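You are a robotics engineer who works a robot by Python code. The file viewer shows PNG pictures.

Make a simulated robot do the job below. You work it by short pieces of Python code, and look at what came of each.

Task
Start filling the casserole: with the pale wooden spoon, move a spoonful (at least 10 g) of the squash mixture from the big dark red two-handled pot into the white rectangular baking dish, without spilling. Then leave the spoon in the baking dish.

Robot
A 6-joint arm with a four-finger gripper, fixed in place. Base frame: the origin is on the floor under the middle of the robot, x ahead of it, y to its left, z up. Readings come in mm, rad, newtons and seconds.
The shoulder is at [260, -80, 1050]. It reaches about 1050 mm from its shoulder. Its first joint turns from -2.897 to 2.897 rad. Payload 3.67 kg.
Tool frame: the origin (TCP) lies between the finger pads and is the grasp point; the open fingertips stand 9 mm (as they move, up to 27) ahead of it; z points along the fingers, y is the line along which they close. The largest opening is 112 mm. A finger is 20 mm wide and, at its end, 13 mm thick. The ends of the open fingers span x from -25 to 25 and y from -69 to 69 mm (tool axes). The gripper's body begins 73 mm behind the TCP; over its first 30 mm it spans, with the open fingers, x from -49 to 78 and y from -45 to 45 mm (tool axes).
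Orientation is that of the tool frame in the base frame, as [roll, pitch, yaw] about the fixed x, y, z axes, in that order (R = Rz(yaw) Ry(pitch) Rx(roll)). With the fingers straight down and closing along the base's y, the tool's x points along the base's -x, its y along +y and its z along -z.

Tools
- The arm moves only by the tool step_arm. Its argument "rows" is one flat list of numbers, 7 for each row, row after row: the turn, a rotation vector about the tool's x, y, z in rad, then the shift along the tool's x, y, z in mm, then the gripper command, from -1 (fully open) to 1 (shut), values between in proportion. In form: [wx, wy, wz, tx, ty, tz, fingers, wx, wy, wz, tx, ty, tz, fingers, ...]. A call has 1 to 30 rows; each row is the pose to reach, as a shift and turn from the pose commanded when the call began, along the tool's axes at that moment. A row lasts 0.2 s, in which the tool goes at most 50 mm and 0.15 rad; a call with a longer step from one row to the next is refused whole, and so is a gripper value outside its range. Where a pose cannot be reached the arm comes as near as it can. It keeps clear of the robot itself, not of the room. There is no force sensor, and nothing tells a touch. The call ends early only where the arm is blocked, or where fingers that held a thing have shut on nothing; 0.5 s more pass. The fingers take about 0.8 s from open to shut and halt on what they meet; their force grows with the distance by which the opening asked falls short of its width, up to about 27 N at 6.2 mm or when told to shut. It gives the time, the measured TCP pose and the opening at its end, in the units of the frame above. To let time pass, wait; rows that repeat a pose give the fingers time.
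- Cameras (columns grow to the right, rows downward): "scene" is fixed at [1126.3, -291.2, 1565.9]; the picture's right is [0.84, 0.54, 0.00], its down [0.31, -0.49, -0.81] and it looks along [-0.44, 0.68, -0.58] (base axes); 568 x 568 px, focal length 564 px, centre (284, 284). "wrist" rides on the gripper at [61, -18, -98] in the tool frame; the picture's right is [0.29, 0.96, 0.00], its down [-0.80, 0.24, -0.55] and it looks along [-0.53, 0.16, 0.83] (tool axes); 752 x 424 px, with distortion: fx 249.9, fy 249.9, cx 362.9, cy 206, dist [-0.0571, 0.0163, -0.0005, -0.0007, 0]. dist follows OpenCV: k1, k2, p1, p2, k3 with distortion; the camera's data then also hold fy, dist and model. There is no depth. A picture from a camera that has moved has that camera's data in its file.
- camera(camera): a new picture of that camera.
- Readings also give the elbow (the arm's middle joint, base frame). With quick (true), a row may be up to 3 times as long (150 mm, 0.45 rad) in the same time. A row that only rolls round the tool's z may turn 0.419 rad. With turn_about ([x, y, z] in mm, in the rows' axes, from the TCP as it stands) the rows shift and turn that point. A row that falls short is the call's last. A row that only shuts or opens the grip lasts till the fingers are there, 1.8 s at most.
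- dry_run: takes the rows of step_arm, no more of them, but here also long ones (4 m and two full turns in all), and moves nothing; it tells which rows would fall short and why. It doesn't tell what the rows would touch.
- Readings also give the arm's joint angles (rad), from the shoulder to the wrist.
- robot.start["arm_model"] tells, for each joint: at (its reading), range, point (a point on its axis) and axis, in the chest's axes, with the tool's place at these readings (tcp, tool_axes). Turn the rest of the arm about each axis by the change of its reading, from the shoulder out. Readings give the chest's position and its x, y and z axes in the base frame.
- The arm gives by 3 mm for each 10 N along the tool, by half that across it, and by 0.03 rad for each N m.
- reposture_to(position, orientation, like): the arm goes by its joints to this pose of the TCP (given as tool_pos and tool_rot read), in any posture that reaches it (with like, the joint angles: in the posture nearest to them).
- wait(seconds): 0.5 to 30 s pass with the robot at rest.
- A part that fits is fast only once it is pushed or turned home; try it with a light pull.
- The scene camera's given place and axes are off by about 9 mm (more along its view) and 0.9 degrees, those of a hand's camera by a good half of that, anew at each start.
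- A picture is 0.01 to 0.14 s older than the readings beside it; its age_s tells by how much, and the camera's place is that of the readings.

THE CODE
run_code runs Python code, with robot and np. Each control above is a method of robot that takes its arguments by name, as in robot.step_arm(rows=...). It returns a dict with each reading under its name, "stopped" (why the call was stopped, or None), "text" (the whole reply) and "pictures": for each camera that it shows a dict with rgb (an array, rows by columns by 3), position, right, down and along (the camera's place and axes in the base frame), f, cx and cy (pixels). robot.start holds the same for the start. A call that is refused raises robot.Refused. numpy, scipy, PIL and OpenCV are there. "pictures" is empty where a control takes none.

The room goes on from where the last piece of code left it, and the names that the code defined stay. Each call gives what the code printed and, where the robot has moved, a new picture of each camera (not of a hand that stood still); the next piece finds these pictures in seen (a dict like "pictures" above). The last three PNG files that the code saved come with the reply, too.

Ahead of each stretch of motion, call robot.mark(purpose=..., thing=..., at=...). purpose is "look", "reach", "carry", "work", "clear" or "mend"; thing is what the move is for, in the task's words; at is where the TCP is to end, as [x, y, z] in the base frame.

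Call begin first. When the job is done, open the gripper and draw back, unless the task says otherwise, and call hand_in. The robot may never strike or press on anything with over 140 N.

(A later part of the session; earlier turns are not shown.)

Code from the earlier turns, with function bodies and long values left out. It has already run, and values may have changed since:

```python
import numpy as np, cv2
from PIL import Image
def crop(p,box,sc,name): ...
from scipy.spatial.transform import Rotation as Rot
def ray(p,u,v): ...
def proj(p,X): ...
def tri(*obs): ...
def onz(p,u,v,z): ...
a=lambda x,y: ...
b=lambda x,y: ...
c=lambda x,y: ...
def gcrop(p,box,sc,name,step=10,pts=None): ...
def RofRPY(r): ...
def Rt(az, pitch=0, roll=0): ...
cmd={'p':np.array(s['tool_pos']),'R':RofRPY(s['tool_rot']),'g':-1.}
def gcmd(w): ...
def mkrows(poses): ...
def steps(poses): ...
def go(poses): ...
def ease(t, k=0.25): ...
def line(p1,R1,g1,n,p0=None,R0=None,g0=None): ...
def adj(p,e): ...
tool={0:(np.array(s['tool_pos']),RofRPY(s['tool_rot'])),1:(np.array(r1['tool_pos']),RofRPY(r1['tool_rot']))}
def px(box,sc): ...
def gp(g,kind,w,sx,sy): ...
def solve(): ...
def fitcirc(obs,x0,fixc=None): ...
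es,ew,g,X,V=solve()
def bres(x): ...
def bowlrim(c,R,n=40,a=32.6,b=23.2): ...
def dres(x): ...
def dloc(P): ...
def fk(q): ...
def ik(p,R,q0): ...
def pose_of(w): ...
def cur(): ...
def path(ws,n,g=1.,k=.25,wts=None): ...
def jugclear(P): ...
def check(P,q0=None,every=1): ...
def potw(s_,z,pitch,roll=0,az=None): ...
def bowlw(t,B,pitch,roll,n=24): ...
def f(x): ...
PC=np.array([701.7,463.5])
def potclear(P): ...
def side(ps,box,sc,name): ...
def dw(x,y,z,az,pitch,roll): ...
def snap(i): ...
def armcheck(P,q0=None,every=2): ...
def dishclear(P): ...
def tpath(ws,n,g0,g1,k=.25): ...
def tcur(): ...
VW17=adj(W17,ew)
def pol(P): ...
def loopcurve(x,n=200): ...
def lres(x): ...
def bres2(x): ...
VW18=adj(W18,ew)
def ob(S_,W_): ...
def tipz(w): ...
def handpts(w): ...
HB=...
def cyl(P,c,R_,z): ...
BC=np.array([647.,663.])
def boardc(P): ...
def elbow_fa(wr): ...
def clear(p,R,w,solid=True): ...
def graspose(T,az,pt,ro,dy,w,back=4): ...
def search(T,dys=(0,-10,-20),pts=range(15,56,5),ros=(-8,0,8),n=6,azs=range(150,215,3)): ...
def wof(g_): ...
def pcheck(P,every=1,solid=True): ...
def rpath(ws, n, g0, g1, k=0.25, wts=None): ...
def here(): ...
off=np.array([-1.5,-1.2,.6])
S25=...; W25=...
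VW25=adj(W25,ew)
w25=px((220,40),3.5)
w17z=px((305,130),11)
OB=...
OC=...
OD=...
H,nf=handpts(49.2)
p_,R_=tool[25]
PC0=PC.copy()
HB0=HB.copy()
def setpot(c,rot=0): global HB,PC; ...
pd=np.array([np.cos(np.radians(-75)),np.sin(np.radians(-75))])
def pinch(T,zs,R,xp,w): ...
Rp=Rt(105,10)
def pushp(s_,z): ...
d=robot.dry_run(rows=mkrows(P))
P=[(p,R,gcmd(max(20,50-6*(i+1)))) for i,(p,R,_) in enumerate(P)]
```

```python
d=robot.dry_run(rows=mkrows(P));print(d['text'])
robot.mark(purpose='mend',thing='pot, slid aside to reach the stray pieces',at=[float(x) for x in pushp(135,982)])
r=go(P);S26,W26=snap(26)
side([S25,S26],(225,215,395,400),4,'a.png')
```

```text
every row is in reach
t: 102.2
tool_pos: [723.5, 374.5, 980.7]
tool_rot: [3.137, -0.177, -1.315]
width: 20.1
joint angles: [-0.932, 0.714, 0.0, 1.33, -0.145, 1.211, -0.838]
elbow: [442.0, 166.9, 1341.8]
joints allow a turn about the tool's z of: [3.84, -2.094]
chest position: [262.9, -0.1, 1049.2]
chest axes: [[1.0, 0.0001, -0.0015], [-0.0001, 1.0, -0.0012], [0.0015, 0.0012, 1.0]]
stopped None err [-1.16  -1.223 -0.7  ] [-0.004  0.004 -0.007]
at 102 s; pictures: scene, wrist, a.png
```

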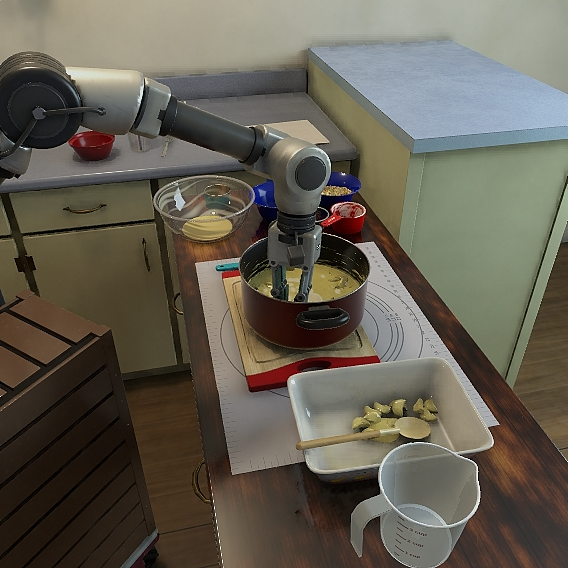

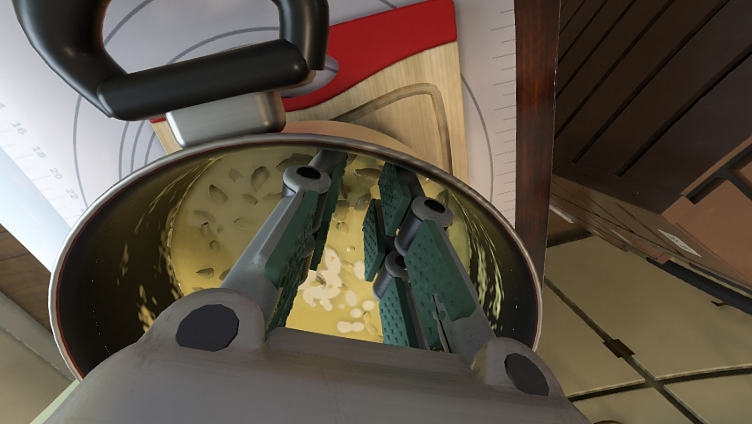

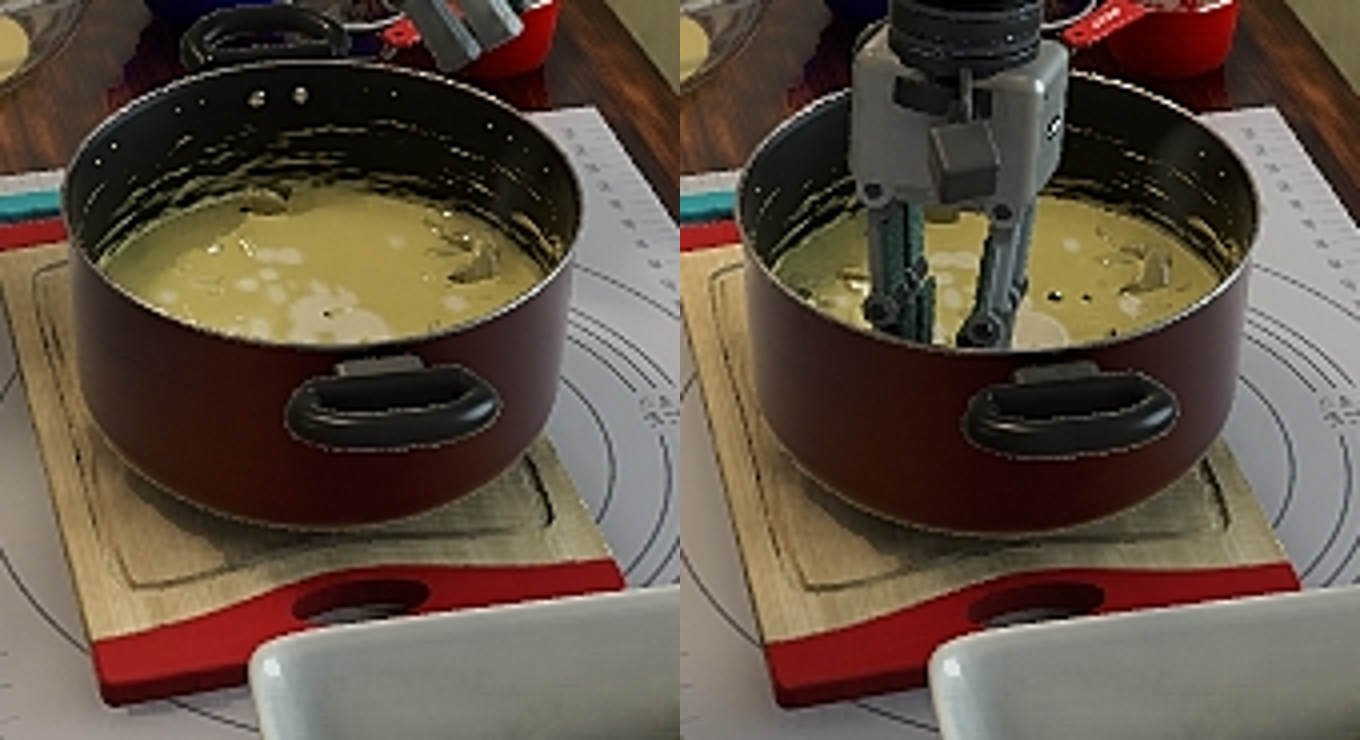

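```python
def shift(A,B,box):
    a_=cv2.GaussianBlur(cv2.cvtColor(A['rgb'],cv2.COLOR_RGB2GRAY).astype(np.float32),(0,0),.8);b_=cv2.GaussianBlur(cv2.cvtColor(B['rgb'],cv2.COLOR_RGB2GRAY).astype(np.float32),(0,0),.8)
    T_=a_[box[1]:box[3],box[0]:box[2]];m_=30
    res=cv2.matchTemplate(b_[box[1]-m_:box[3]+m_,box[0]-m_:box[2]+m_],T_,cv2.TM_CCOEFF_NORMED);_,_,_,loc=cv2.minMaxLoc(res)
    M=np.array([[1,0,box[0]-m_+loc[0]],[0,1,box[1]-m_+loc[1]]],np.float32)
    cc,M=cv2.findTransformECC(T_,b_,M,cv2.MOTION_TRANSLATION,(3,100,1e-6),None,1);return M[:,2]-box[:2],cc
BOX=dict(pothandle=((294,304,352,330),995),rimL=((238,255,256,292),1005),rimR=((356,250,376,290),1005),boardL=((243,370,268,394),883),boardR=((360,350,384,362),883),hole=((295,356,335,372),883),mat=((222,460,250,480),870),matR=((355,236,385,256),870),dish=((470,430,498,458),940),spat=((212,258,238,272),880))
def shifts(A,B,names=None):
    o_={}
    for n,(box,z) in BOX.items():
        if names and n not in names: continue
        try:
            s_,cc=shift(A,B,box);c_=np.array([(box[0]+box[2])/2,(box[1]+box[3])/2]);o_[n]=(onz(V['S'],*(c_+s_),z)-onz(V['S'],*c_,z))[:2];print(n,s_.round(2),round(cc,3),o_[n].round(1))
        except Exception as e: print(n,'fail')
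    return o_
shifts(S25,S26)
def bsearch(T,zs,azs,n=3,w=38):
    out=[]
    for az in azs:
        for pt in range(-12,24,3):
            for ro in(-4,0,4,8):
                for xp in(-15,15):
                    if xp*pt>60: continue
                    p,R=pinch(np.array(T,float),zs,Rt(az,pt,ro),xp,w);c_=clear(p,R,w)
                    out.append((min(c_['pot'],c_['handle'],c_['bowls'],c_['reach']+3,c_['board']+20,20)-abs(ro)*.3-abs(pt)*.05,az,pt,ro,xp,{k:round(float(v)) for k,v in c_.items()}))
    out.sort(key=lambda x:-x[0])
    for o_ in out[:n]:print('  ',np.round(T),np.round(o_[:5],1),o_[5])
BC0=BC.copy()
for a_ in(-75,-90,-105):
    dd=45*np.array([np.cos(np.radians(a_)),np.sin(np.radians(a_))]);setpot(PC0+dd);BC=BC0+dd;print(a_)
    bsearch(np.array([678,623])+dd,883,(185,195,205,215),2);bsearch([736,635],869,(215,228),1);bsearch([688,637],869,(150,165,230),2)
setpot(PC0);BC=BC0
```

```text
pothandle [-0.65  1.68] 0.923 [ 1.2 -4.5]
rimL [-1.41  0.99] 0.941 [-0.3 -3.9]
rimR [-0.83  1.22] 0.994 [ 0.4 -4.4]
boardL [-1.44  0.64] 0.983 [-1.2 -2.6]
boardR [-1.14  0.79] 0.995 [-0.9 -3. ]
hole [-1.55  0.38] 0.981 [-1.9 -2.3]
mat [0.34 0.22] 0.968 [ 0.6 -0. ]
matR [-0.68  0.38] 0.97 [-0.7 -2.4]
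dish [-0.   -0.02] 1.0 [-0.  0.]
spat [ 0.08 -0.03] 0.997 [0.1 0.2]
-75
   [690. 580.] [ -0.3 185.    9.    8.  -15. ] {'pot': 4, 'handle': 3, 'board': 1, 'bowls': 127, 'reach': 6}
   [690. 580.] [ -0.4 215.    0.    4.  -15. ] {'pot': 1, 'handle': 8, 'board': 1, 'bowls': 130, 'reach': -2}
   [736 635] [ 19. 215.  21.   0. -15.] {'pot': 21, 'handle': 26, 'board': 44, 'bowls': 117, 'reach': 23}
   [688 637] [ 15. 230.  12.  -4. -15.] {'pot': 30, 'handle': 20, 'board': 24, 'bowls': 86, 'reach': 14}
   [688 637] [ 13.7 230.   12.    0.  -15. ] {'pot': 36, 'handle': 20, 'board': 24, 'bowls': 83, 'reach': 11}
-90
   [678. 578.] [  1.2 185.    6.    8.  -15. ] {'pot': 4, 'handle': 6, 'board': 1, 'bowls': 123, 'reach': 5}
   [678. 578.] [  1.1 195.    3.    8.  -15. ] {'pot': 4, 'handle': 6, 'board': 1, 'bowls': 123, 'reach': 1}
   [736 635] [ 19. 215.  21.   0. -15.] {'pot': 22, 'handle': 36, 'board': 51, 'bowls': 117, 'reach': 23}
   [688 637] [ 19.2 230.   15.    0.  -15. ] {'pot': 31, 'handle': 21, 'board': 32, 'bowls': 83, 'reach': 25}
   [688 637] [ 18. 230.  15.  -4. -15.] {'pot': 25, 'handle': 21, 'board': 32, 'bowls': 87, 'reach': 27}
-105
   [666. 580.] [  3.3 215.    0.    8.  -15. ] {'pot': 6, 'handle': 8, 'board': 1, 'bowls': 113, 'reach': 3}
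   [666. 580.] [  1.3 185.    3.    8.  -15. ] {'pot': 4, 'handle': 9, 'board': 1, 'bowls': 118, 'reach': 2}
   [736 635] [ 19. 215.  21.   0. -15.] {'pot': 21, 'handle': 44, 'board': 58, 'bowls': 117, 'reach': 23}
   [688 637] [ 19.2 230.   15.    0.  -15. ] {'pot': 29, 'handle': 27, 'board': 38, 'bowls': 83, 'reach': 25}
   [688 637] [ 19. 230.  18.   0. -15.] {'pot': 24, 'handle': 20, 'board': 36, 'bowls': 83, 'reach': 38}
at 102 s; pictures: none, as the robot has not moved
```

```python
dd=40*np.array([np.cos(np.radians(-86)),np.sin(np.radians(-86)),0])
P=line(cmd['p']+dd,cmd['R'],cmd['g'],10)
robot.mark(purpose='mend',thing='pot, slid aside to reach the stray pieces',at=[float(x) for x in P[-1][0]+off])
r=go(P);S27,W27=snap(27)
side([S25,S27],(205,215,395,420),4,'a.png');sh=shifts(S25,S27)
```

```text
t: 104.6
tool_pos: [725.8, 334.2, 981.7]
tool_rot: [-3.142, -0.171, -1.313]
width: 20.1
joint angles: [-0.89, 0.646, 0.0, 1.459, -0.152, 1.141, -0.867]
elbow: [440.2, 141.9, 1364.2]
joints allow a turn about the tool's z of: [3.84, -2.094]
chest position: [263.0, -0.1, 1049.2]
chest axes: [[1.0, 0.0, -0.0016], [0.0, 1.0, -0.0012], [0.0016, 0.0012, 1.0]]
stopped None err [-1.651 -1.62   0.3  ] [ 0.003  0.001 -0.004]
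pothandle [-10.75  16.43] 0.879 [  5.4 -45.8]
rimL [-12.98  13.49] 0.786 [  4.7 -46.3]
rimR [-8.52 12.34] 0.987 [  3.8 -43.6]
boardL [-1.3   0.74] 0.981 [-0.9 -2.6]
boardR [-1.25  1.01] 0.99 [-0.8 -3.6]
hole [-0.11  0.11] 0.85 [-0.  -0.4]
mat [0.27 0.15] 0.965 [ 0.5 -0. ]
matR [-19.4    2.52] 0.695 [-34.4 -34.9]
dish [ 0.03 -0.04] 1.0 [0.  0.1]
spat [-1.79 -0.06] 0.846 [-3.6 -1.9]
at 105 s; pictures: scene, wrist, a.png
```

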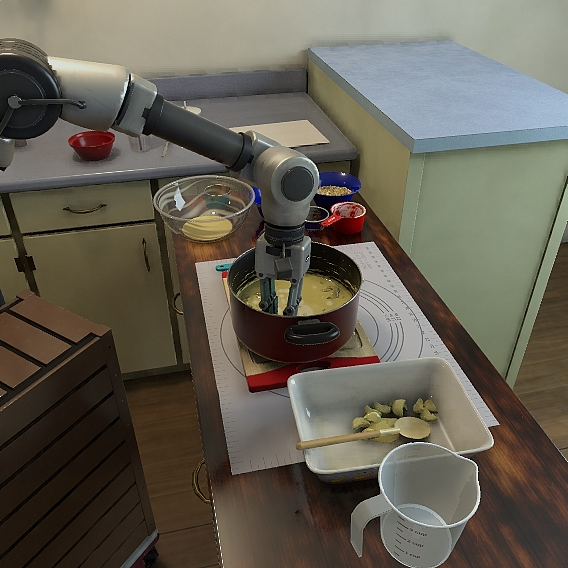

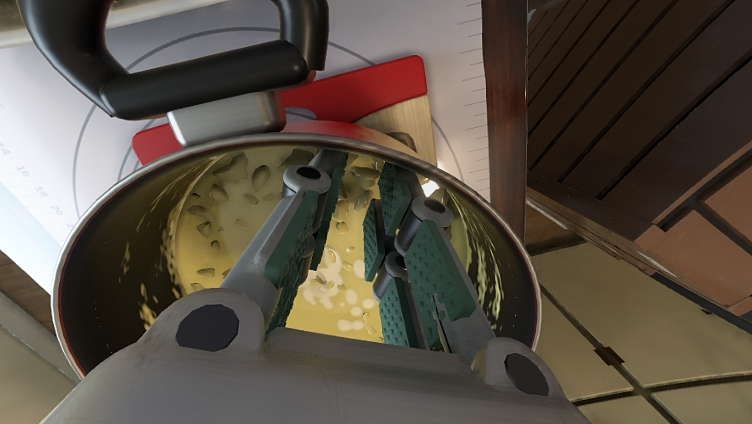

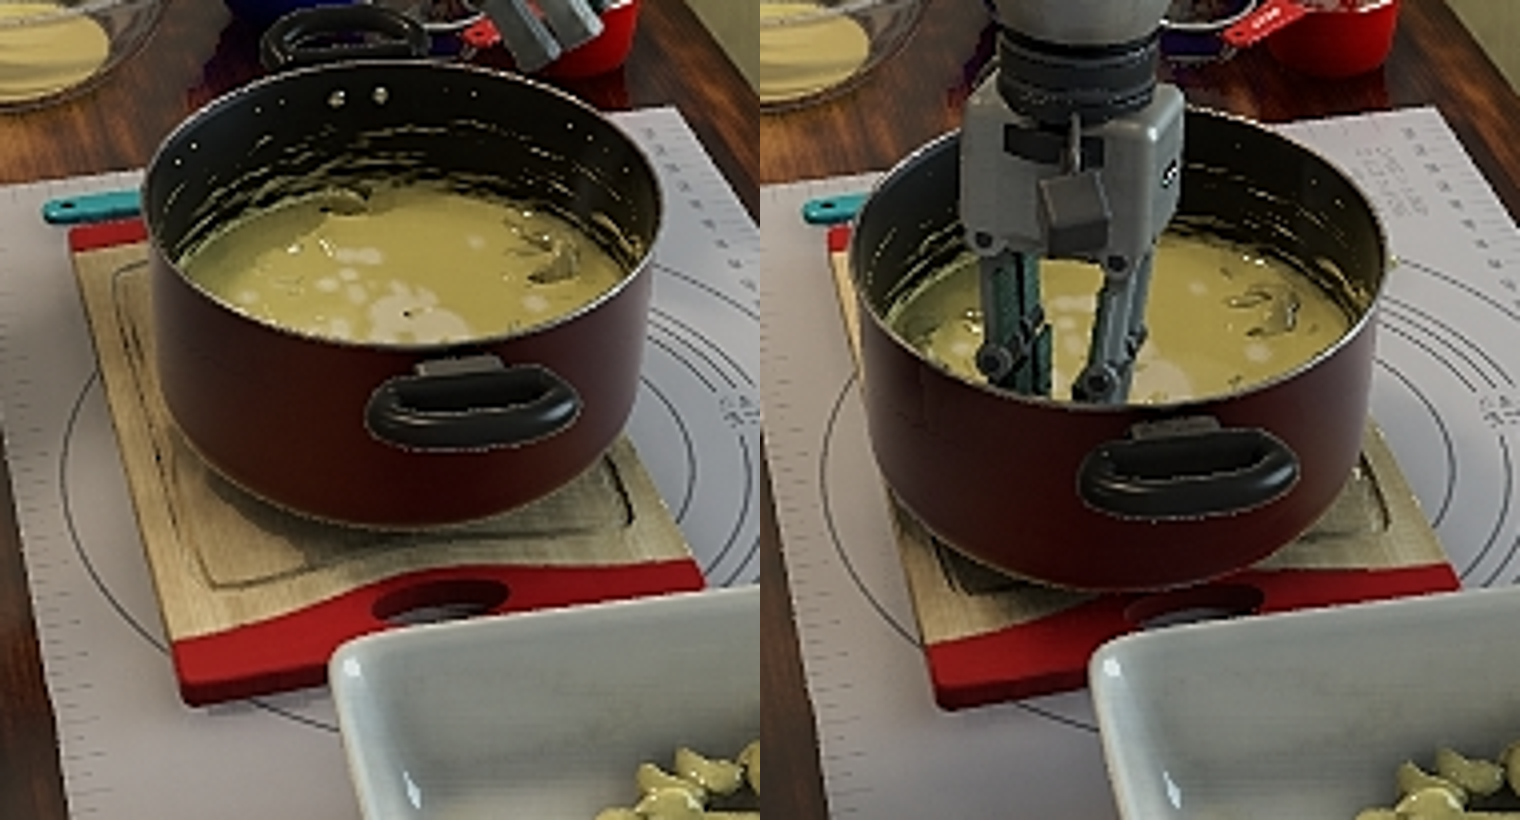

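```python
setpot(PC0+[4.5,-45]);BC=BC0+[-1,-3]
P=rpath([here(),([722,355,1020],Rt(108,10)),([714,400,1065],Rt(130,10)),([697,535,1066],Rt(190,16)),([696,608,1015],Rt(203,17)),([692,624,942],Rt(203,11))],24,cmd['g'],gcmd(44))
m=pcheck(P,2,False);d=robot.dry_run(rows=mkrows(P));print(d['text'])
m2=min(min(clear(p+off,R,wof(g_),False).values()) for p,R,g_ in P[3:]);print(m2)
if m2>6 and 'every row' in d['text'] and steps(P)[1]<.15:
    robot.mark(purpose='mend',thing='stray piece of squash on the board',at=[689,624,915])
    r=go(P);S28,W28=snap(28);gcrop(W28,(270,60,470,280),5,'a.png',step=10)
```

```text
0 [726. 336. 985.] [-0.89  0.65  0.    1.44 -0.15  1.15 -0.87] {'pot': 2, 'handle': 157, 'board': 70, 'bowls': 320, 'reach': 146}
2 [ 724.  346. 1005.] [-0.9   0.64  0.    1.4  -0.15  1.2  -0.89] {'pot': 11, 'handle': 157, 'board': 90, 'bowls': 328, 'reach': 136}
4 [ 720.  365. 1034.] [-0.93  0.64  0.    1.32 -0.15  1.27 -0.96] {'pot': 31, 'handle': 154, 'board': 120, 'bowls': 339, 'reach': 119}
6 [ 715.  394. 1064.] [-0.97  0.64  0.    1.24 -0.17  1.32 -1.2 ] {'pot': 67, 'handle': 140, 'board': 149, 'bowls': 328, 'reach': 102}
8 [ 710.  423. 1065.] [-1.    0.67  0.    1.2  -0.19  1.29 -1.41] {'pot': 82, 'handle': 113, 'board': 151, 'bowls': 313, 'reach': 94}
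10 [ 705.  453. 1066.] [-1.04  0.68  0.    1.18 -0.22  1.24 -1.64] {'pot': 56, 'handle': 84, 'board': 150, 'bowls': 283, 'reach': 90}
12 [ 701.  484. 1066.] [-1.07  0.7   0.    1.15 -0.24  1.19 -1.85] {'pot': 34, 'handle': 59, 'board': 150, 'bowls': 253, 'reach': 83}
14 [ 698.  519. 1066.] [-1.1   0.75  0.    1.07 -0.25  1.18 -2.06] {'pot': 27, 'handle': 44, 'board': 150, 'bowls': 223, 'reach': 69}
16 [ 697.  569. 1053.] [-1.13  0.86  0.    0.9  -0.23  1.19 -2.25] {'pot': 15, 'handle': 42, 'board': 136, 'bowls': 177, 'reach': 45}
18 [ 696.  611. 1008.] [-1.15  1.    0.    0.75 -0.21  1.18 -2.34] {'pot': 29, 'handle': 40, 'board': 91, 'bowls': 123, 'reach': 28}
20 [694. 622. 968.] [-1.14  1.1   0.    0.63 -0.17  1.24 -2.36] {'pot': 34, 'handle': 34, 'board': 53, 'bowls': 102, 'reach': 18}
22 [692. 624. 945.] [-1.14  1.17  0.    0.54 -0.14  1.29 -2.37] {'pot': 34, 'handle': 24, 'board': 30, 'bowls': 95, 'reach': 12}
23 [692. 624. 942.] [-1.14  1.17  0.    0.53 -0.13  1.29 -2.38] {'pot': 33, 'handle': 23, 'board': 28, 'bowls': 94, 'reach': 12}
min {'pot': 1.8, 'handle': 22.8, 'board': 27.6, 'bowls': 93.6, 'reach': 11.8} steps [36.553  0.147]
every row is in reach
11.80514947830136
t: 109.7
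tool_pos: [692.3, 623.8, 939.4]
tool_rot: [3.14, -0.191, 0.406]
width: 43.9
joint angles: [-1.141, 1.157, 0.0, 0.564, -0.134, 1.279, -2.375]
elbow: [425.8, 288.9, 1183.8]
joints allow a turn about the tool's z of: [5.236, -0.524]
chest position: [262.8, 0.4, 1049.3]
chest axes: [[1.0, 0.0, -0.0015], [0.0, 1.0, -0.0017], [0.0015, 0.0017, 1.0]]
stopped None err [-1.2 -1.4 -2. ] [-0.002  0.     0.004]
at 110 s; pictures: scene, wrist, a.png
```

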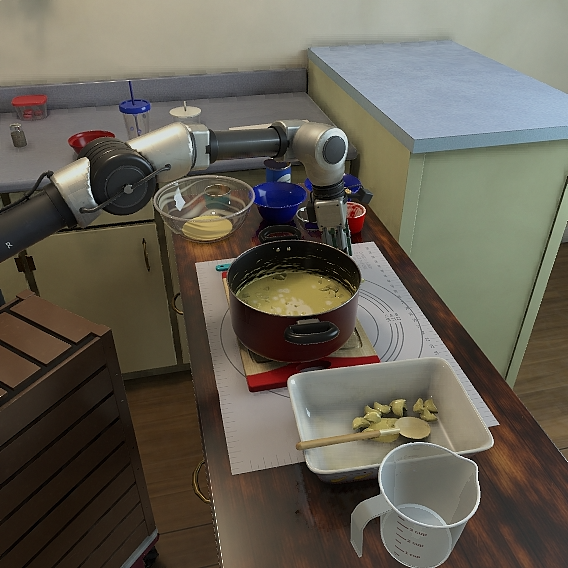

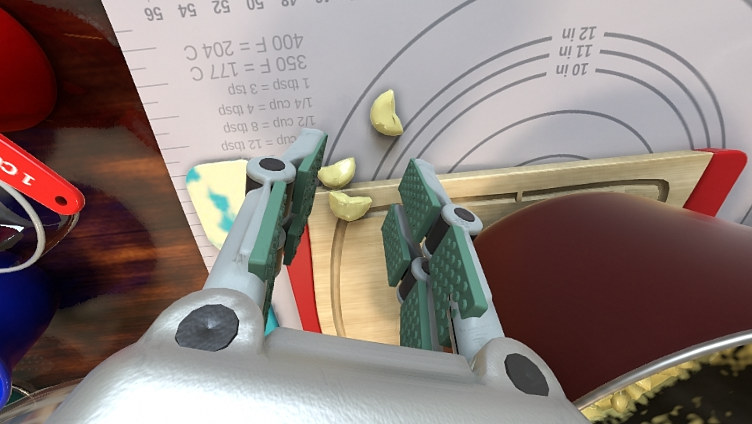

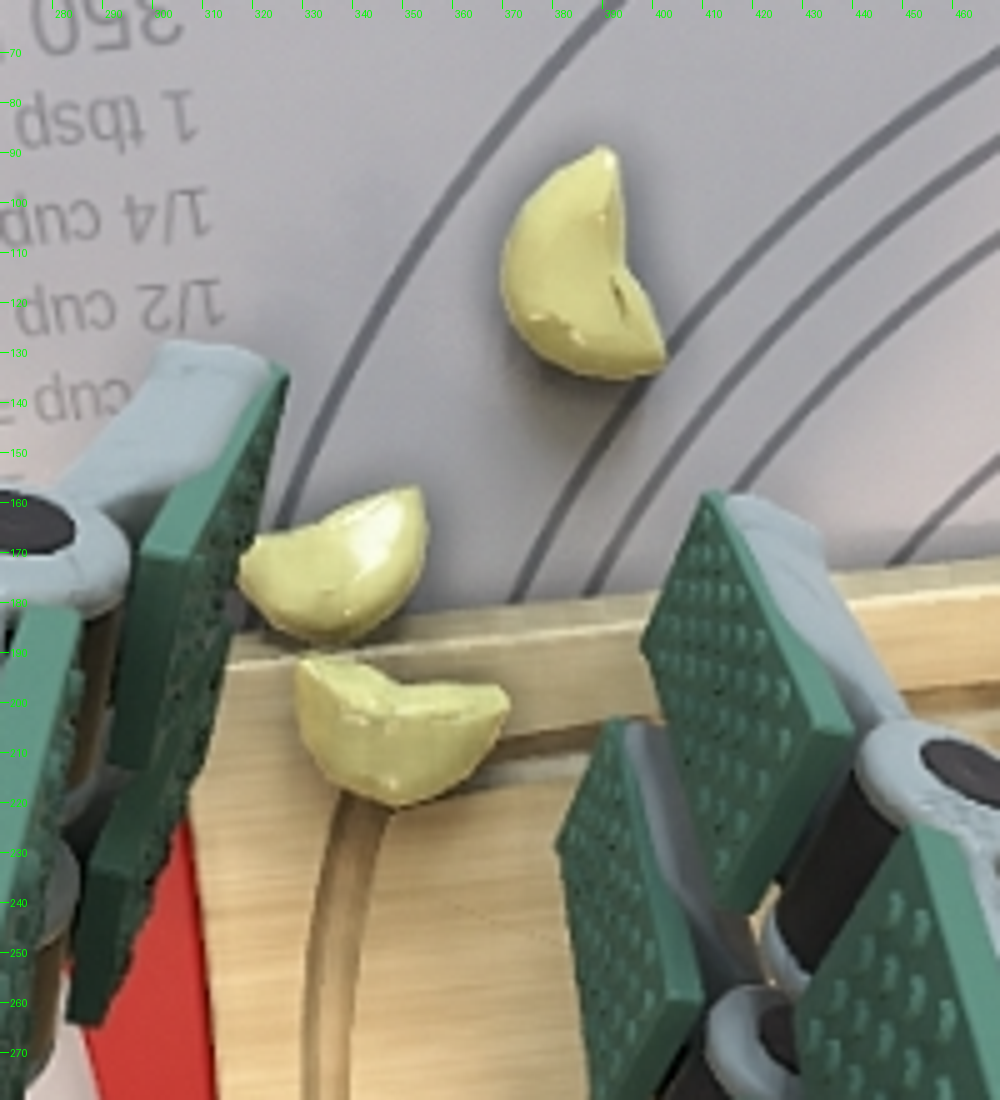

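```python
VW28=adj(W28,ew);w28=px((270,60),5)
def ortho(v,z,box,res=.5):
    xs=np.arange(box[0],box[2],res);ys=np.arange(box[3],box[1],-res);XX,YY=np.meshgrid(xs,ys)
    uv=proj(v,np.c_[XX.ravel(),YY.ravel(),np.full(XX.size,z)]).astype(np.float32).reshape(*XX.shape,2)
    return cv2.remap(v['rgb'],uv[...,0],uv[...,1],cv2.INTER_CUBIC)
def hp(im):
    a_=cv2.cvtColor(im,cv2.COLOR_RGB2GRAY).astype(np.float32);return cv2.GaussianBlur(a_,(0,0),1.5)-cv2.GaussianBlur(a_,(0,0),8)
def match3(v1,v2,c,z,h=14):
    a_=hp(ortho(v1,z,(c[0]-h,c[1]-h,c[0]+h,c[1]+h)));b_=hp(ortho(v2,z,(c[0]-h-5,c[1]-h-5,c[0]+h+5,c[1]+h+5)))
    _,cc,_,loc=cv2.minMaxLoc(cv2.matchTemplate(b_,a_,cv2.TM_CCOEFF_NORMED));d_=np.array([loc[0]*.5-5,5-loc[1]*.5,0]);P_=np.r_[c,z]
    print(round(cc,2),d_[:2],*tri((v1,*proj(v1,P_)[0]),(v2,*proj(v2,P_+d_)[0])))
c1=onz(VW28,575,52,869)[:2];c2=onz(VW28,280,60,869)[:2];c3=onz(VW28,285,112,869)[:2]
match3(VW28,VW25,c1,869);match3(VW28,VW17,c2,869);match3(VW28,VW18,c2,869);match3(VW28,VW17,c3,869,10)
OB=np.array([onz(VW28,*w28(*q),890) for q in [(300,660),(298,720),(335,785),(400,806),(465,783),(503,730),(505,690),(400,700)]])
OC=np.array([onz(VW28,*w28(*q),876) for q in [(250,540),(242,585),(285,632),(340,642),(405,598),(428,530),(415,487),(325,520)]])
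OD=np.array([onz(VW28,*w28(*q),876) for q in [(605,147),(540,185),(502,260),(515,330),(570,372),(630,380),(665,360),(625,265)]])
for n,O in zip('BCD',(OB,OC,OD)):
    d=O[6]-O[0];print(n,O.mean(0),'chord az',np.degrees(np.arctan2(d[1],d[0])),np.linalg.norm(d));print(O[:,:2].round().tolist())
print(((OB-tool[28][0])@tool[28][1]).round())
e1,e2=onz(VW28,*w28(480,606),869),onz(VW28,*w28(900,567),869);n_=np.cross(e2-e1,[0,0,1]);o_,d_=ray(VW28,*w28(560,632));print('board top',o_+d_*((e1-o_)@n_)/(d_@n_),e1,e2)
Image.fromarray(np.hstack([ortho(v,880,(640,580,780,700),.25) for v in(VW25,VW28)])).save('a.png')
```

```text
0.94 [ 1.5 -0.5] [851.454 562.628 865.902] [0.6, 0.6]
0.82 [ 1.5 -2.5] [719.758 707.986 868.99 ] [1.4, 1.4]
0.86 [ 2. -4.] [720.215 707.662 868.308] [2.1, 2.1]
0.88 [ 1.5 -2. ] [695.648 688.543 869.228] [1.2, 1.2]
B [674.646 618.503 890.   ] chord az -60.50827869099325 27.91420653960463
[[675.0, 636.0], [668.0, 631.0], [663.0, 621.0], [666.0, 612.0], [674.0, 607.0], [684.0, 608.0], [689.0, 612.0], [679.0, 622.0]]
C [684.522 637.947 876.   ] chord az -33.37374267307203 24.23441444622956
[[680.0, 650.0], [674.0, 647.0], [672.0, 638.0], [676.0, 631.0], [687.0, 628.0], [697.0, 631.0], [700.0, 636.0], [689.0, 643.0]]
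D [734.781 635.663 876.   ] chord az -121.35284203243557 27.95446006605821
[[750.0, 645.0], [741.0, 648.0], [731.0, 646.0], [725.0, 639.0], [726.0, 630.0], [730.0, 623.0], [735.0, 621.0], [741.0, 633.0]]
[[-20. -18.  46.]
 [-29. -16.  45.]
 [-37.  -9.  43.]
 [-38.   0.  43.]
 [-32.   8.  44.]
 [-23.  11.  46.]
 [-17.  10.  47.]
 [-22.  -4.  46.]]
board top [698.563 609.39  884.497] [691.485 616.673 869.   ] [736.125 570.745 869.   ]
at 110 s; pictures: a.png
```

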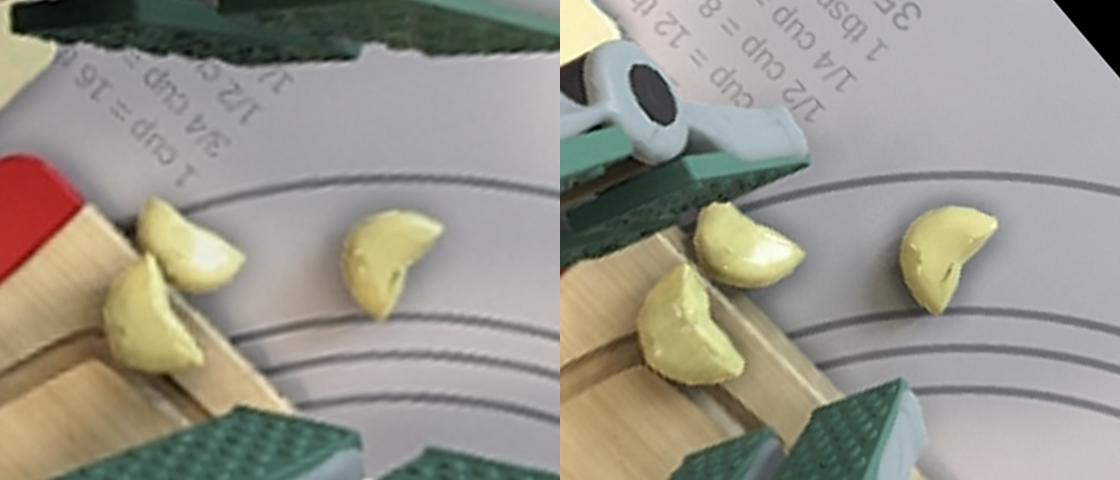

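```python
off=np.array([-1.2,-1.4,-1.5])
p,R=pinch(np.array([679.5,622.3]),883.5,Rt(207,9),-15,40);print(p,clear(p,R,42))
robot.mark(purpose='mend',thing='stray piece of squash on the board',at=[float(x) for x in p])
r=go(line(p-off,R,gcmd(40),4))
e=np.array(r['tool_pos'])-p;print(e)
rows=[]
if e[2]>1.2: rows=[(cmd['p']-[0,0,e[2]],R,cmd['g'])]
pp_=rows[-1][0] if rows else cmd['p']
r=go(rows+[(pp_,R,gcmd(8))]);S29,W29=snap(29);gcrop(W29,(280,120,440,280),6,'a.png')
```

```text
[690.4   625.272 914.683] {'pot': np.float64(31.692646866060578), 'handle': np.float64(16.976441926386002), 'board': np.float64(0.8619660950721482), 'bowls': np.float64(89.00552753094993), 'reach': np.float64(10.16231856728848)}
t: 110.9
tool_pos: [690.8, 624.9, 917.2]
tool_rot: [-3.142, -0.153, 0.47]
width: 41.3
joint angles: [-1.133, 1.211, 0.0, 0.506, -0.099, 1.304, -2.457]
elbow: [433.1, 290.2, 1162.2]
joints allow a turn about the tool's z of: [5.411, -0.524]
chest position: [262.9, 0.4, 1049.3]
chest axes: [[1.0, 0.0, -0.0015], [0.0, 1.0, -0.0017], [0.0015, 0.0017, 1.0]]
stopped None err [-0.8   -1.772  1.017] [-0.002  0.003 -0.001]
[ 0.4   -0.372  2.517]
t: 112.0
tool_pos: [690.5, 623.7, 916.7]
tool_rot: [3.14, -0.155, 0.471]
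width: 8.9
joint angles: [-1.134, 1.203, 0.0, 0.527, -0.101, 1.29, -2.457]
elbow: [433.6, 292.9, 1164.9]
joints allow a turn about the tool's z of: [5.411, -0.524]
chest position: [262.7, 0.1, 1049.3]
chest axes: [[1.0, 0.0, -0.0013], [0.0, 1.0, -0.0014], [0.0013, 0.0014, 1.0]]
stopped None err [-1.1   -2.972  3.033] [-0.002  0.001 -0.   ]
at 112 s; pictures: scene, wrist, a.png
```

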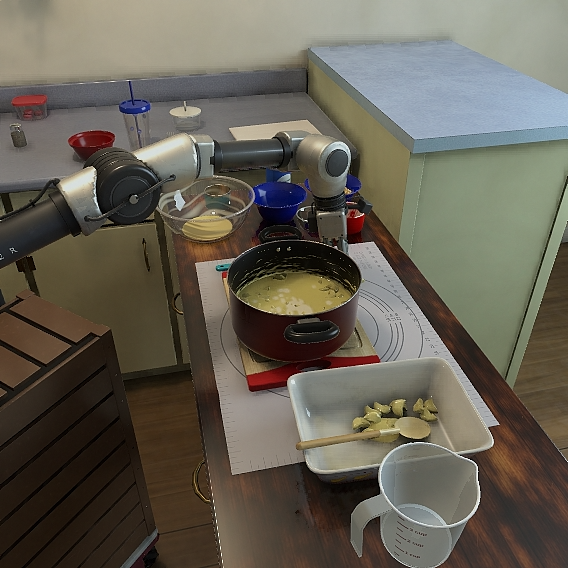

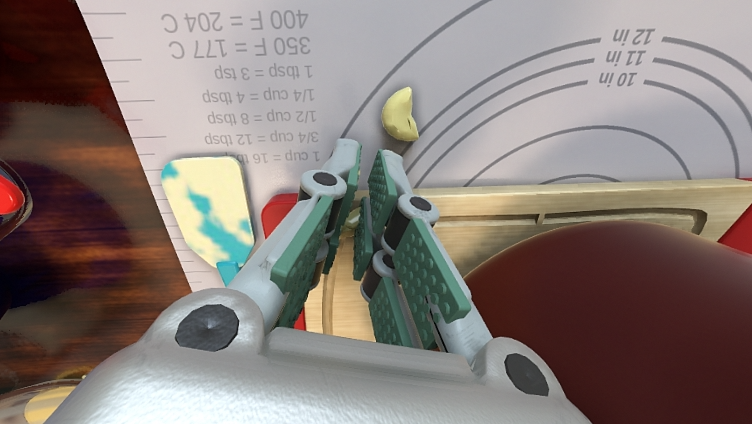

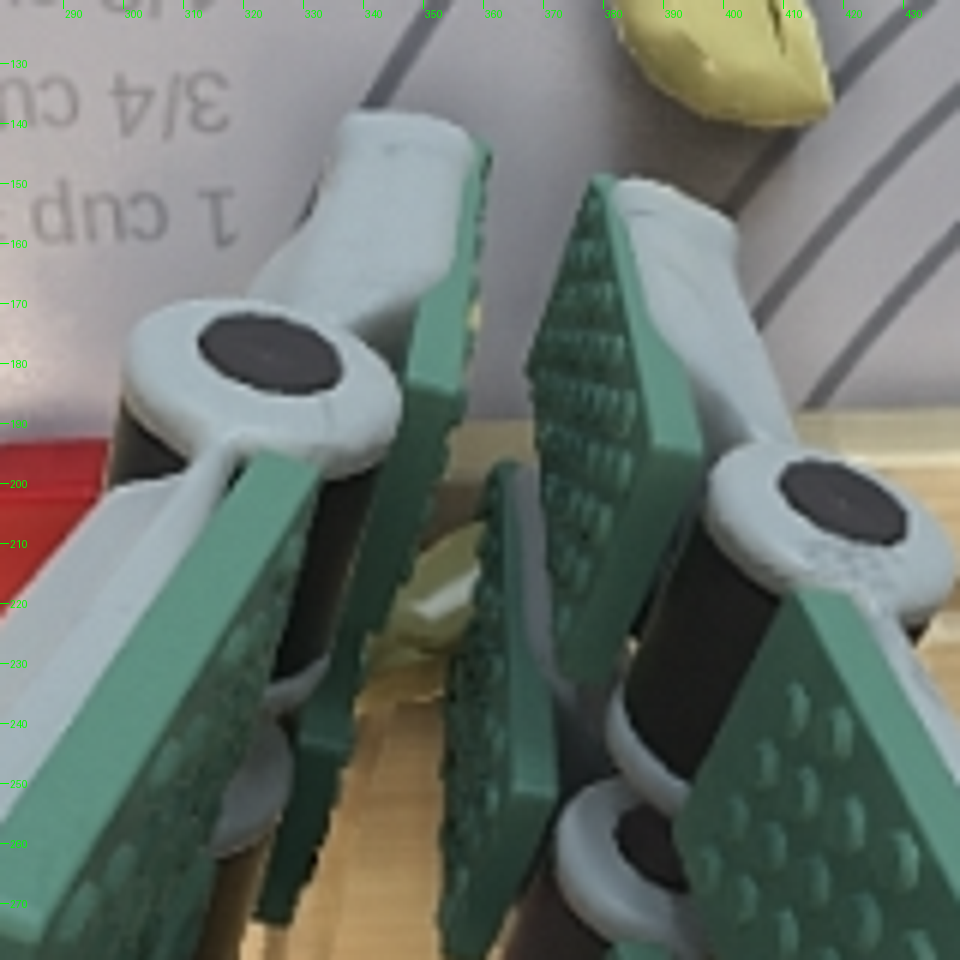

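```python
r=go([(cmd['p'],cmd['R'],gcmd(3))])
S30,W30=snap(30);gcrop(W30,(280,120,440,280),6,'a.png')
if r['width']>4.5:
    r=go(line(cmd['p']+[1,-1,28],Rt(207,11),cmd['g'],4));S31,W31=snap(31);gcrop(W31,(280,120,440,280),6,'b.png');gcrop(S31,(300,210,380,280),10,'c.png')
```

```text
t: 116.1
tool_pos: [689.4, 623.9, 915.7]
tool_rot: [-3.14, -0.149, 0.472]
width: 0.0
joint angles: [-1.133, 1.211, 0.0, 0.508, -0.094, 1.302, -2.461]
elbow: [432.6, 290.4, 1161.4]
joints allow a turn about the tool's z of: [5.411, -0.524]
chest position: [262.7, 0.3, 1049.3]
chest axes: [[1.0, 0.0, -0.0014], [0.0, 1.0, -0.0016], [0.0014, 0.0016, 1.0]]
stopped None err [-2.2   -2.772  2.033] [-0.002  0.008  0.001]
at 116 s; pictures: scene, wrist, a.png
```

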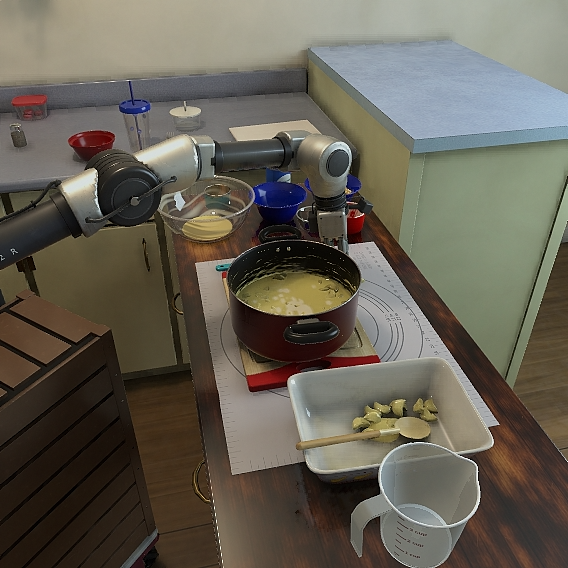

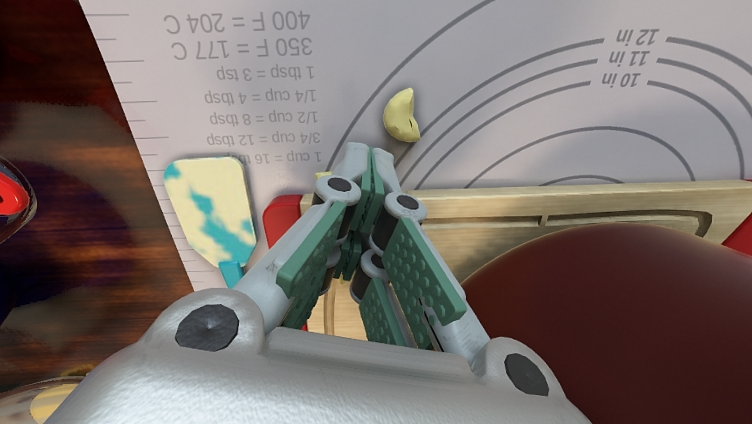

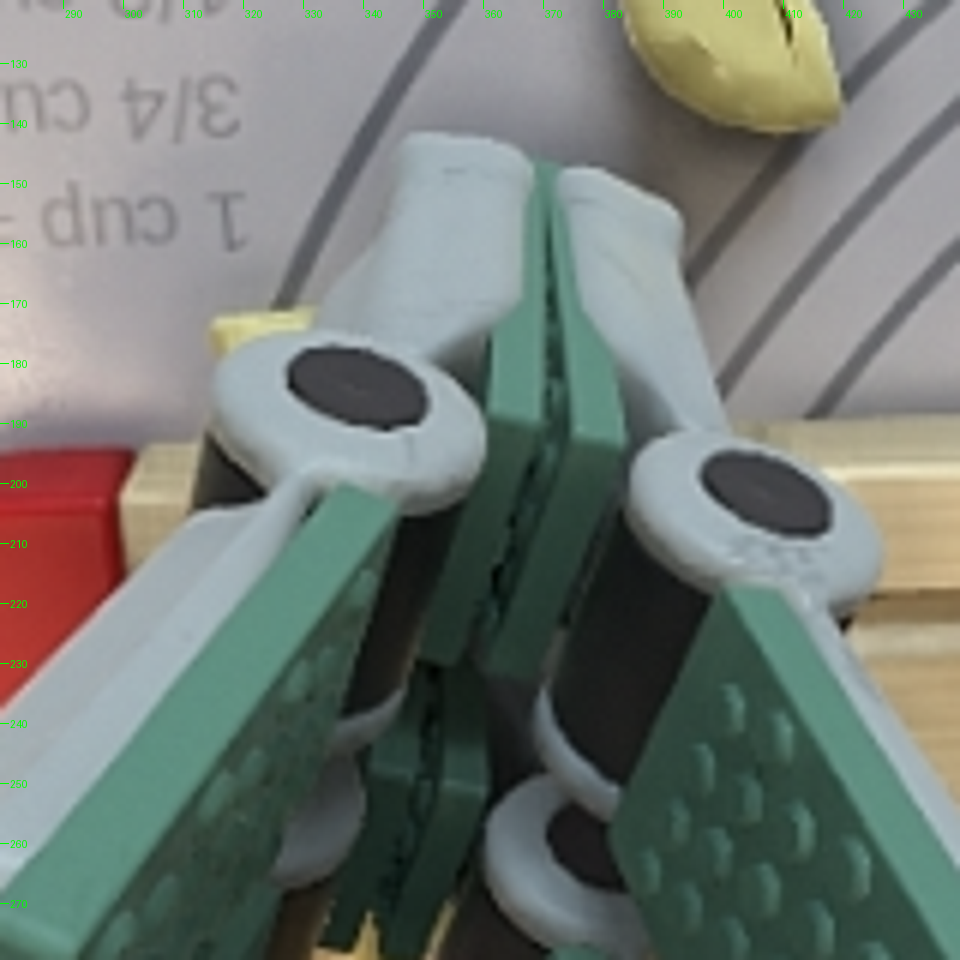

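```python
P=line(cmd['p']+[0,0,20],cmd['R'],gcmd(40),3);P=[(P[0][0],P[0][1],cmd['g']),(P[1][0],P[1][1],gcmd(40)),(P[2][0],P[2][1],gcmd(40))]
r=go(P);S31,W31=snap(31);VW31=adj(W31,ew);gcrop(W31,(280,120,440,280),6,'a.png',pts=proj(VW31,OB))
```

```text
t: 117.1
tool_pos: [691.0, 624.6, 935.8]
tool_rot: [-3.137, -0.157, 0.471]
width: 39.8
joint angles: [-1.134, 1.199, 0.0, 0.482, -0.098, 1.332, -2.463]
elbow: [433.9, 290.4, 1164.4]
joints allow a turn about the tool's z of: [5.411, -0.524]
chest position: [262.9, 0.4, 1049.2]
chest axes: [[1.0, 0.0, -0.0015], [0.0, 1.0, -0.0017], [0.0015, 0.0017, 1.0]]
stopped None err [-0.6   -2.072  2.133] [0.004 0.002 0.   ]
at 117 s; pictures: scene, wrist, a.png
```

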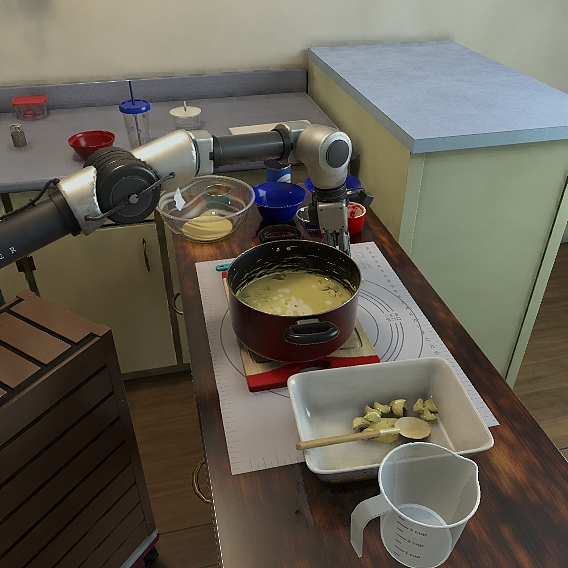

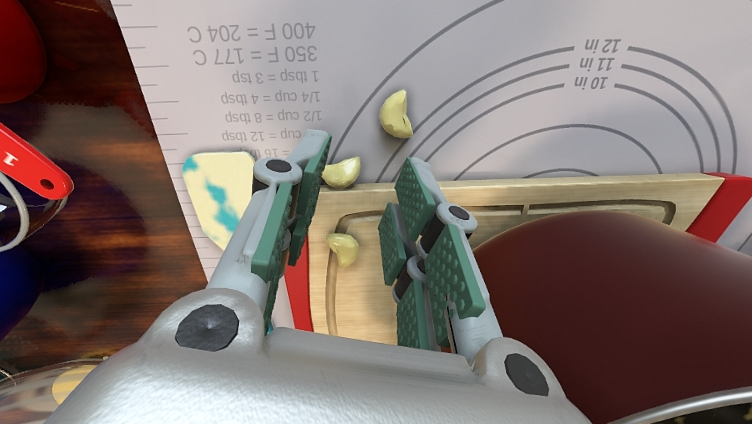

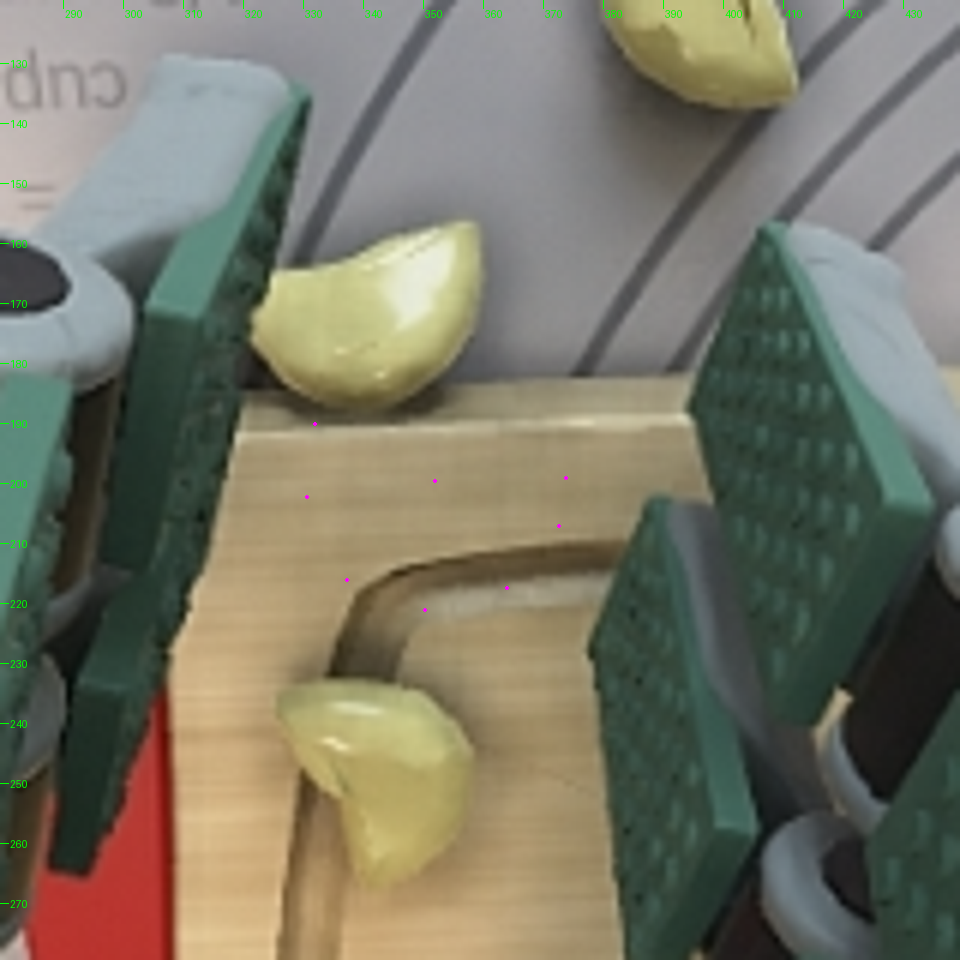

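```python
def blob(v,uv,z,rad=32):
    im=v['rgb'].astype(float);hsv=cv2.cvtColor(v['rgb'],cv2.COLOR_RGB2HSV_FULL).astype(float);h=hsv[...,0]*360/256
    return h,hsv
w31=px((280,120),6)
def cen(O):
    x,y=O[:,0],O[:,1];c_=x*np.roll(y,-1)-np.roll(x,-1)*y;A=c_.sum()/2
    return np.array([((x+np.roll(x,-1))*c_).sum(),((y+np.roll(y,-1))*c_).sum()])/(6*A)
oB31=np.array([w31(*q) for q in [(277,697),(310,680),(380,683),(435,705),(473,755),(462,820),(425,865),(385,887),(360,880),(345,840),(343,795),(305,760)]])
oC31=np.array([w31(*q) for q in [(275,272),(350,260),(400,232),(470,221),(483,260),(475,320),(430,380),(370,408),(310,395),(255,340),(252,315)]])
oC28=np.array([w28(*q) for q in [(255,538),(320,522),(360,497),(417,486),(430,530),(415,585),(375,628),(330,643),(280,628),(243,590),(240,560)]])
oD28=np.array([w28(*q) for q in [(605,146),(622,170),(625,262),(655,310),(666,360),(635,380),(570,372),(520,335),(501,270),(520,205),(560,168)]])
w25z=px((310,165),10)
oC25=np.array([w25z(*q) for q in [(420,558),(465,610),(480,670),(460,735),(400,785),(330,803),(270,790),(232,745),(260,705),(325,670),(365,610)]])
oD25=np.array([w25z(*q) for q in [(452,100),(490,140),(525,205),(580,232),(630,288),(590,332),(510,350),(440,325),(395,260),(393,185),(420,130)]])
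print('C',*tri((VW25,*cen(oC25)),(VW28,*cen(oC28)),(VW31,*cen(oC31))));print('D',*tri((VW25,*cen(oD25)),(VW28,*cen(oD28))))
TB=onz(VW31,*cen(oB31),890);TC=onz(VW28,*cen(oC28),875.5);TD=onz(VW28,*cen(oD28),875.5);print(TB,TC,TD)
print(np.array([onz(VW31,*q,890)[:2] for q in oB31]).round().tolist())
def bsearch(T,zs,azs,n=3,w=34,pts=range(-10,22,2),ros=(-6,-3,0,3,6)):
    out=[]
    for az in azs:
        for pt in pts:
            for ro in ros:
                for xp in(-15,15):
                    p,R=pinch(np.array(T,float),zs,Rt(az,pt,ro),xp,w);c_=clear(p,R,w);hh=max((p+R@[xp,y-2.3,25.9])[2] for y in(-6,6))-zs
                    out.append((min(c_['pot'],c_['handle'],c_['bowls'],c_['reach']+3,c_['board']*5+10,12)-2*hh,az,pt,ro,xp,hh,{k:round(float(v)) for k,v in c_.items()}))
    out.sort(key=lambda x:-x[0])
    for o_ in out[:n]:print('  ',np.round(T),np.round(o_[:6],1),o_[6])
bsearch(TB,883.5,range(170,236,8),6)
```

```text
C [685.795 637.666 880.002] [0.2, 0.5, 0.2]
D [735.763 636.811 881.63 ] [0.9, 0.9]
[646.616 601.005 890.   ] [684.847 637.509 875.5  ] [736.04  636.873 875.5  ]
[[646.0, 617.0], [650.0, 616.0], [655.0, 609.0], [658.0, 603.0], [655.0, 595.0], [648.0, 589.0], [640.0, 588.0], [634.0, 589.0], [632.0, 592.0], [636.0, 598.0], [641.0, 602.0], [641.0, 609.0]]
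   [647. 601. 890.] [ -2.  202.    0.    3.  -15.    3.4] {'pot': 29, 'handle': 5, 'board': 1, 'bowls': 96, 'reach': 3}
   [647. 601. 890.] [ -2.7 202.    0.    0.  -15.    1.7] {'pot': 24, 'handle': 1, 'board': 1, 'bowls': 98, 'reach': 12}
   [647. 601. 890.] [ -3.9 234.    0.    0.  -15.    1.7] {'pot': 28, 'handle': 0, 'board': 1, 'bowls': 85, 'reach': 7}
   [647. 601. 890.] [ -4.  194.   -2.    0.  -15.    3.1] {'pot': 24, 'handle': 2, 'board': 1, 'bowls': 98, 'reach': 7}
   [647. 601. 890.] [ -4.  202.   -2.    0.  -15.    3.1] {'pot': 24, 'handle': 2, 'board': 1, 'bowls': 98, 'reach': 4}
   [647. 601. 890.] [ -4.3 194.    0.    0.  -15.    1.7] {'pot': 24, 'handle': -1, 'board': 1, 'bowls': 98, 'reach': 13}
at 117 s; pictures: none, as the robot has not moved
```

```python
for c_ in([693,676],[700,682]): match3(VW28,VW25,np.array(c_,float),869,8)
# pot pose now, from the scene picture
BOX['farhandle']=((268,214,313,236),1000);BOX['rivets']=((282,233,306,245),987)
shifts(S25,S31,['pothandle','rimR','farhandle','rivets'])
gcrop(S31,(240,185,380,275),8,'a.png',pts=proj(V['S'],np.r_[HB[:,:3],tool[31][0]+handpts(40)[0][:,:3]@tool[31][1].T]))
gcrop(S25,(240,185,380,275),8,'b.png',pts=proj(V['S'],HB0[:,:3]))
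for e,dy in [((202,0,0),0),((202,0,2),0),((202,0,1),5),((195,1,1),6),((210,0,0),6),((220,0,0),5),((230,0,0),5)]:
    R=Rt(*e);p,R=pinch(TB,883.5,R,-15,36);p=p-R[:,1]*dy;H,_=handpts(36);Pw=p+H[:,:3]@R.T
    dd=np.linalg.norm(Pw[:,None]-HB[None,:,:3],axis=2)-H[:,3:]-HB[None,:,3];i,j=np.unravel_index(dd.argmin(),dd.shape)
    print(e,dy,p.round(),H[i],HB[j].round(),{k:round(float(v)) for k,v in clear(p,R,36).items()})
```

```text
0.42 [ 1.5 -1. ] [694.104 675.144 875.18 ] [0.3, 0.3]
0.24 [-2.5  2. ] [698.36  684.049 856.81 ] [0.6, 0.6]
pothandle [-11.65  15.75] 0.884 [  3.4 -45.1]
rimR [-9.33 11.43] 0.987 [  1.4 -41.8]
farhandle [-8.54  9.39] 0.709 [  5.3 -42.2]
rivets [-11.52   9.89] 0.92 [  0.2 -45. ]
(202, 0, 0) 0 [661. 604. 911.] [-47.  13. -85.   3.] [623. 564. 999.   8.] {'pot': 24, 'handle': 1, 'board': 1, 'bowls': 97, 'reach': 12}
(202, 0, 2) 0 [661. 605. 912.] [-47.  13. -85.   3.] [ 620.  564. 1000.    8.] {'pot': 27, 'handle': 4, 'board': 1, 'bowls': 95, 'reach': 6}
(202, 0, 1) 5 [659. 610. 912.] [-22.  35. -77.   8.] [638. 555. 994.   8.] {'pot': 31, 'handle': 6, 'board': 1, 'bowls': 91, 'reach': 6}
(195, 1, 1) 6 [660. 609. 912.] [-22.   35.  -87.2   8. ] [634. 558. 995.   8.] {'pot': 32, 'handle': 2, 'board': 1, 'bowls': 90, 'reach': 9}
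(210, 0, 0) 6 [658. 612. 911.] [-47.  13. -85.   3.] [623. 564. 999.   8.] {'pot': 29, 'handle': 3, 'board': 1, 'bowls': 89, 'reach': 7}
(220, 0, 0) 5 [656. 613. 911.] [-47.  13. -85.   3.] [626. 563. 999.   8.] {'pot': 29, 'handle': 0, 'board': 1, 'bowls': 84, 'reach': 7}
(230, 0, 0) 5 [654. 614. 911.] [-47.  13. -85.   3.] [628. 562. 998.   8.] {'pot': 31, 'handle': -1, 'board': 1, 'bowls': 81, 'reach': 7}
at 117 s; pictures: a.png, b.png
```

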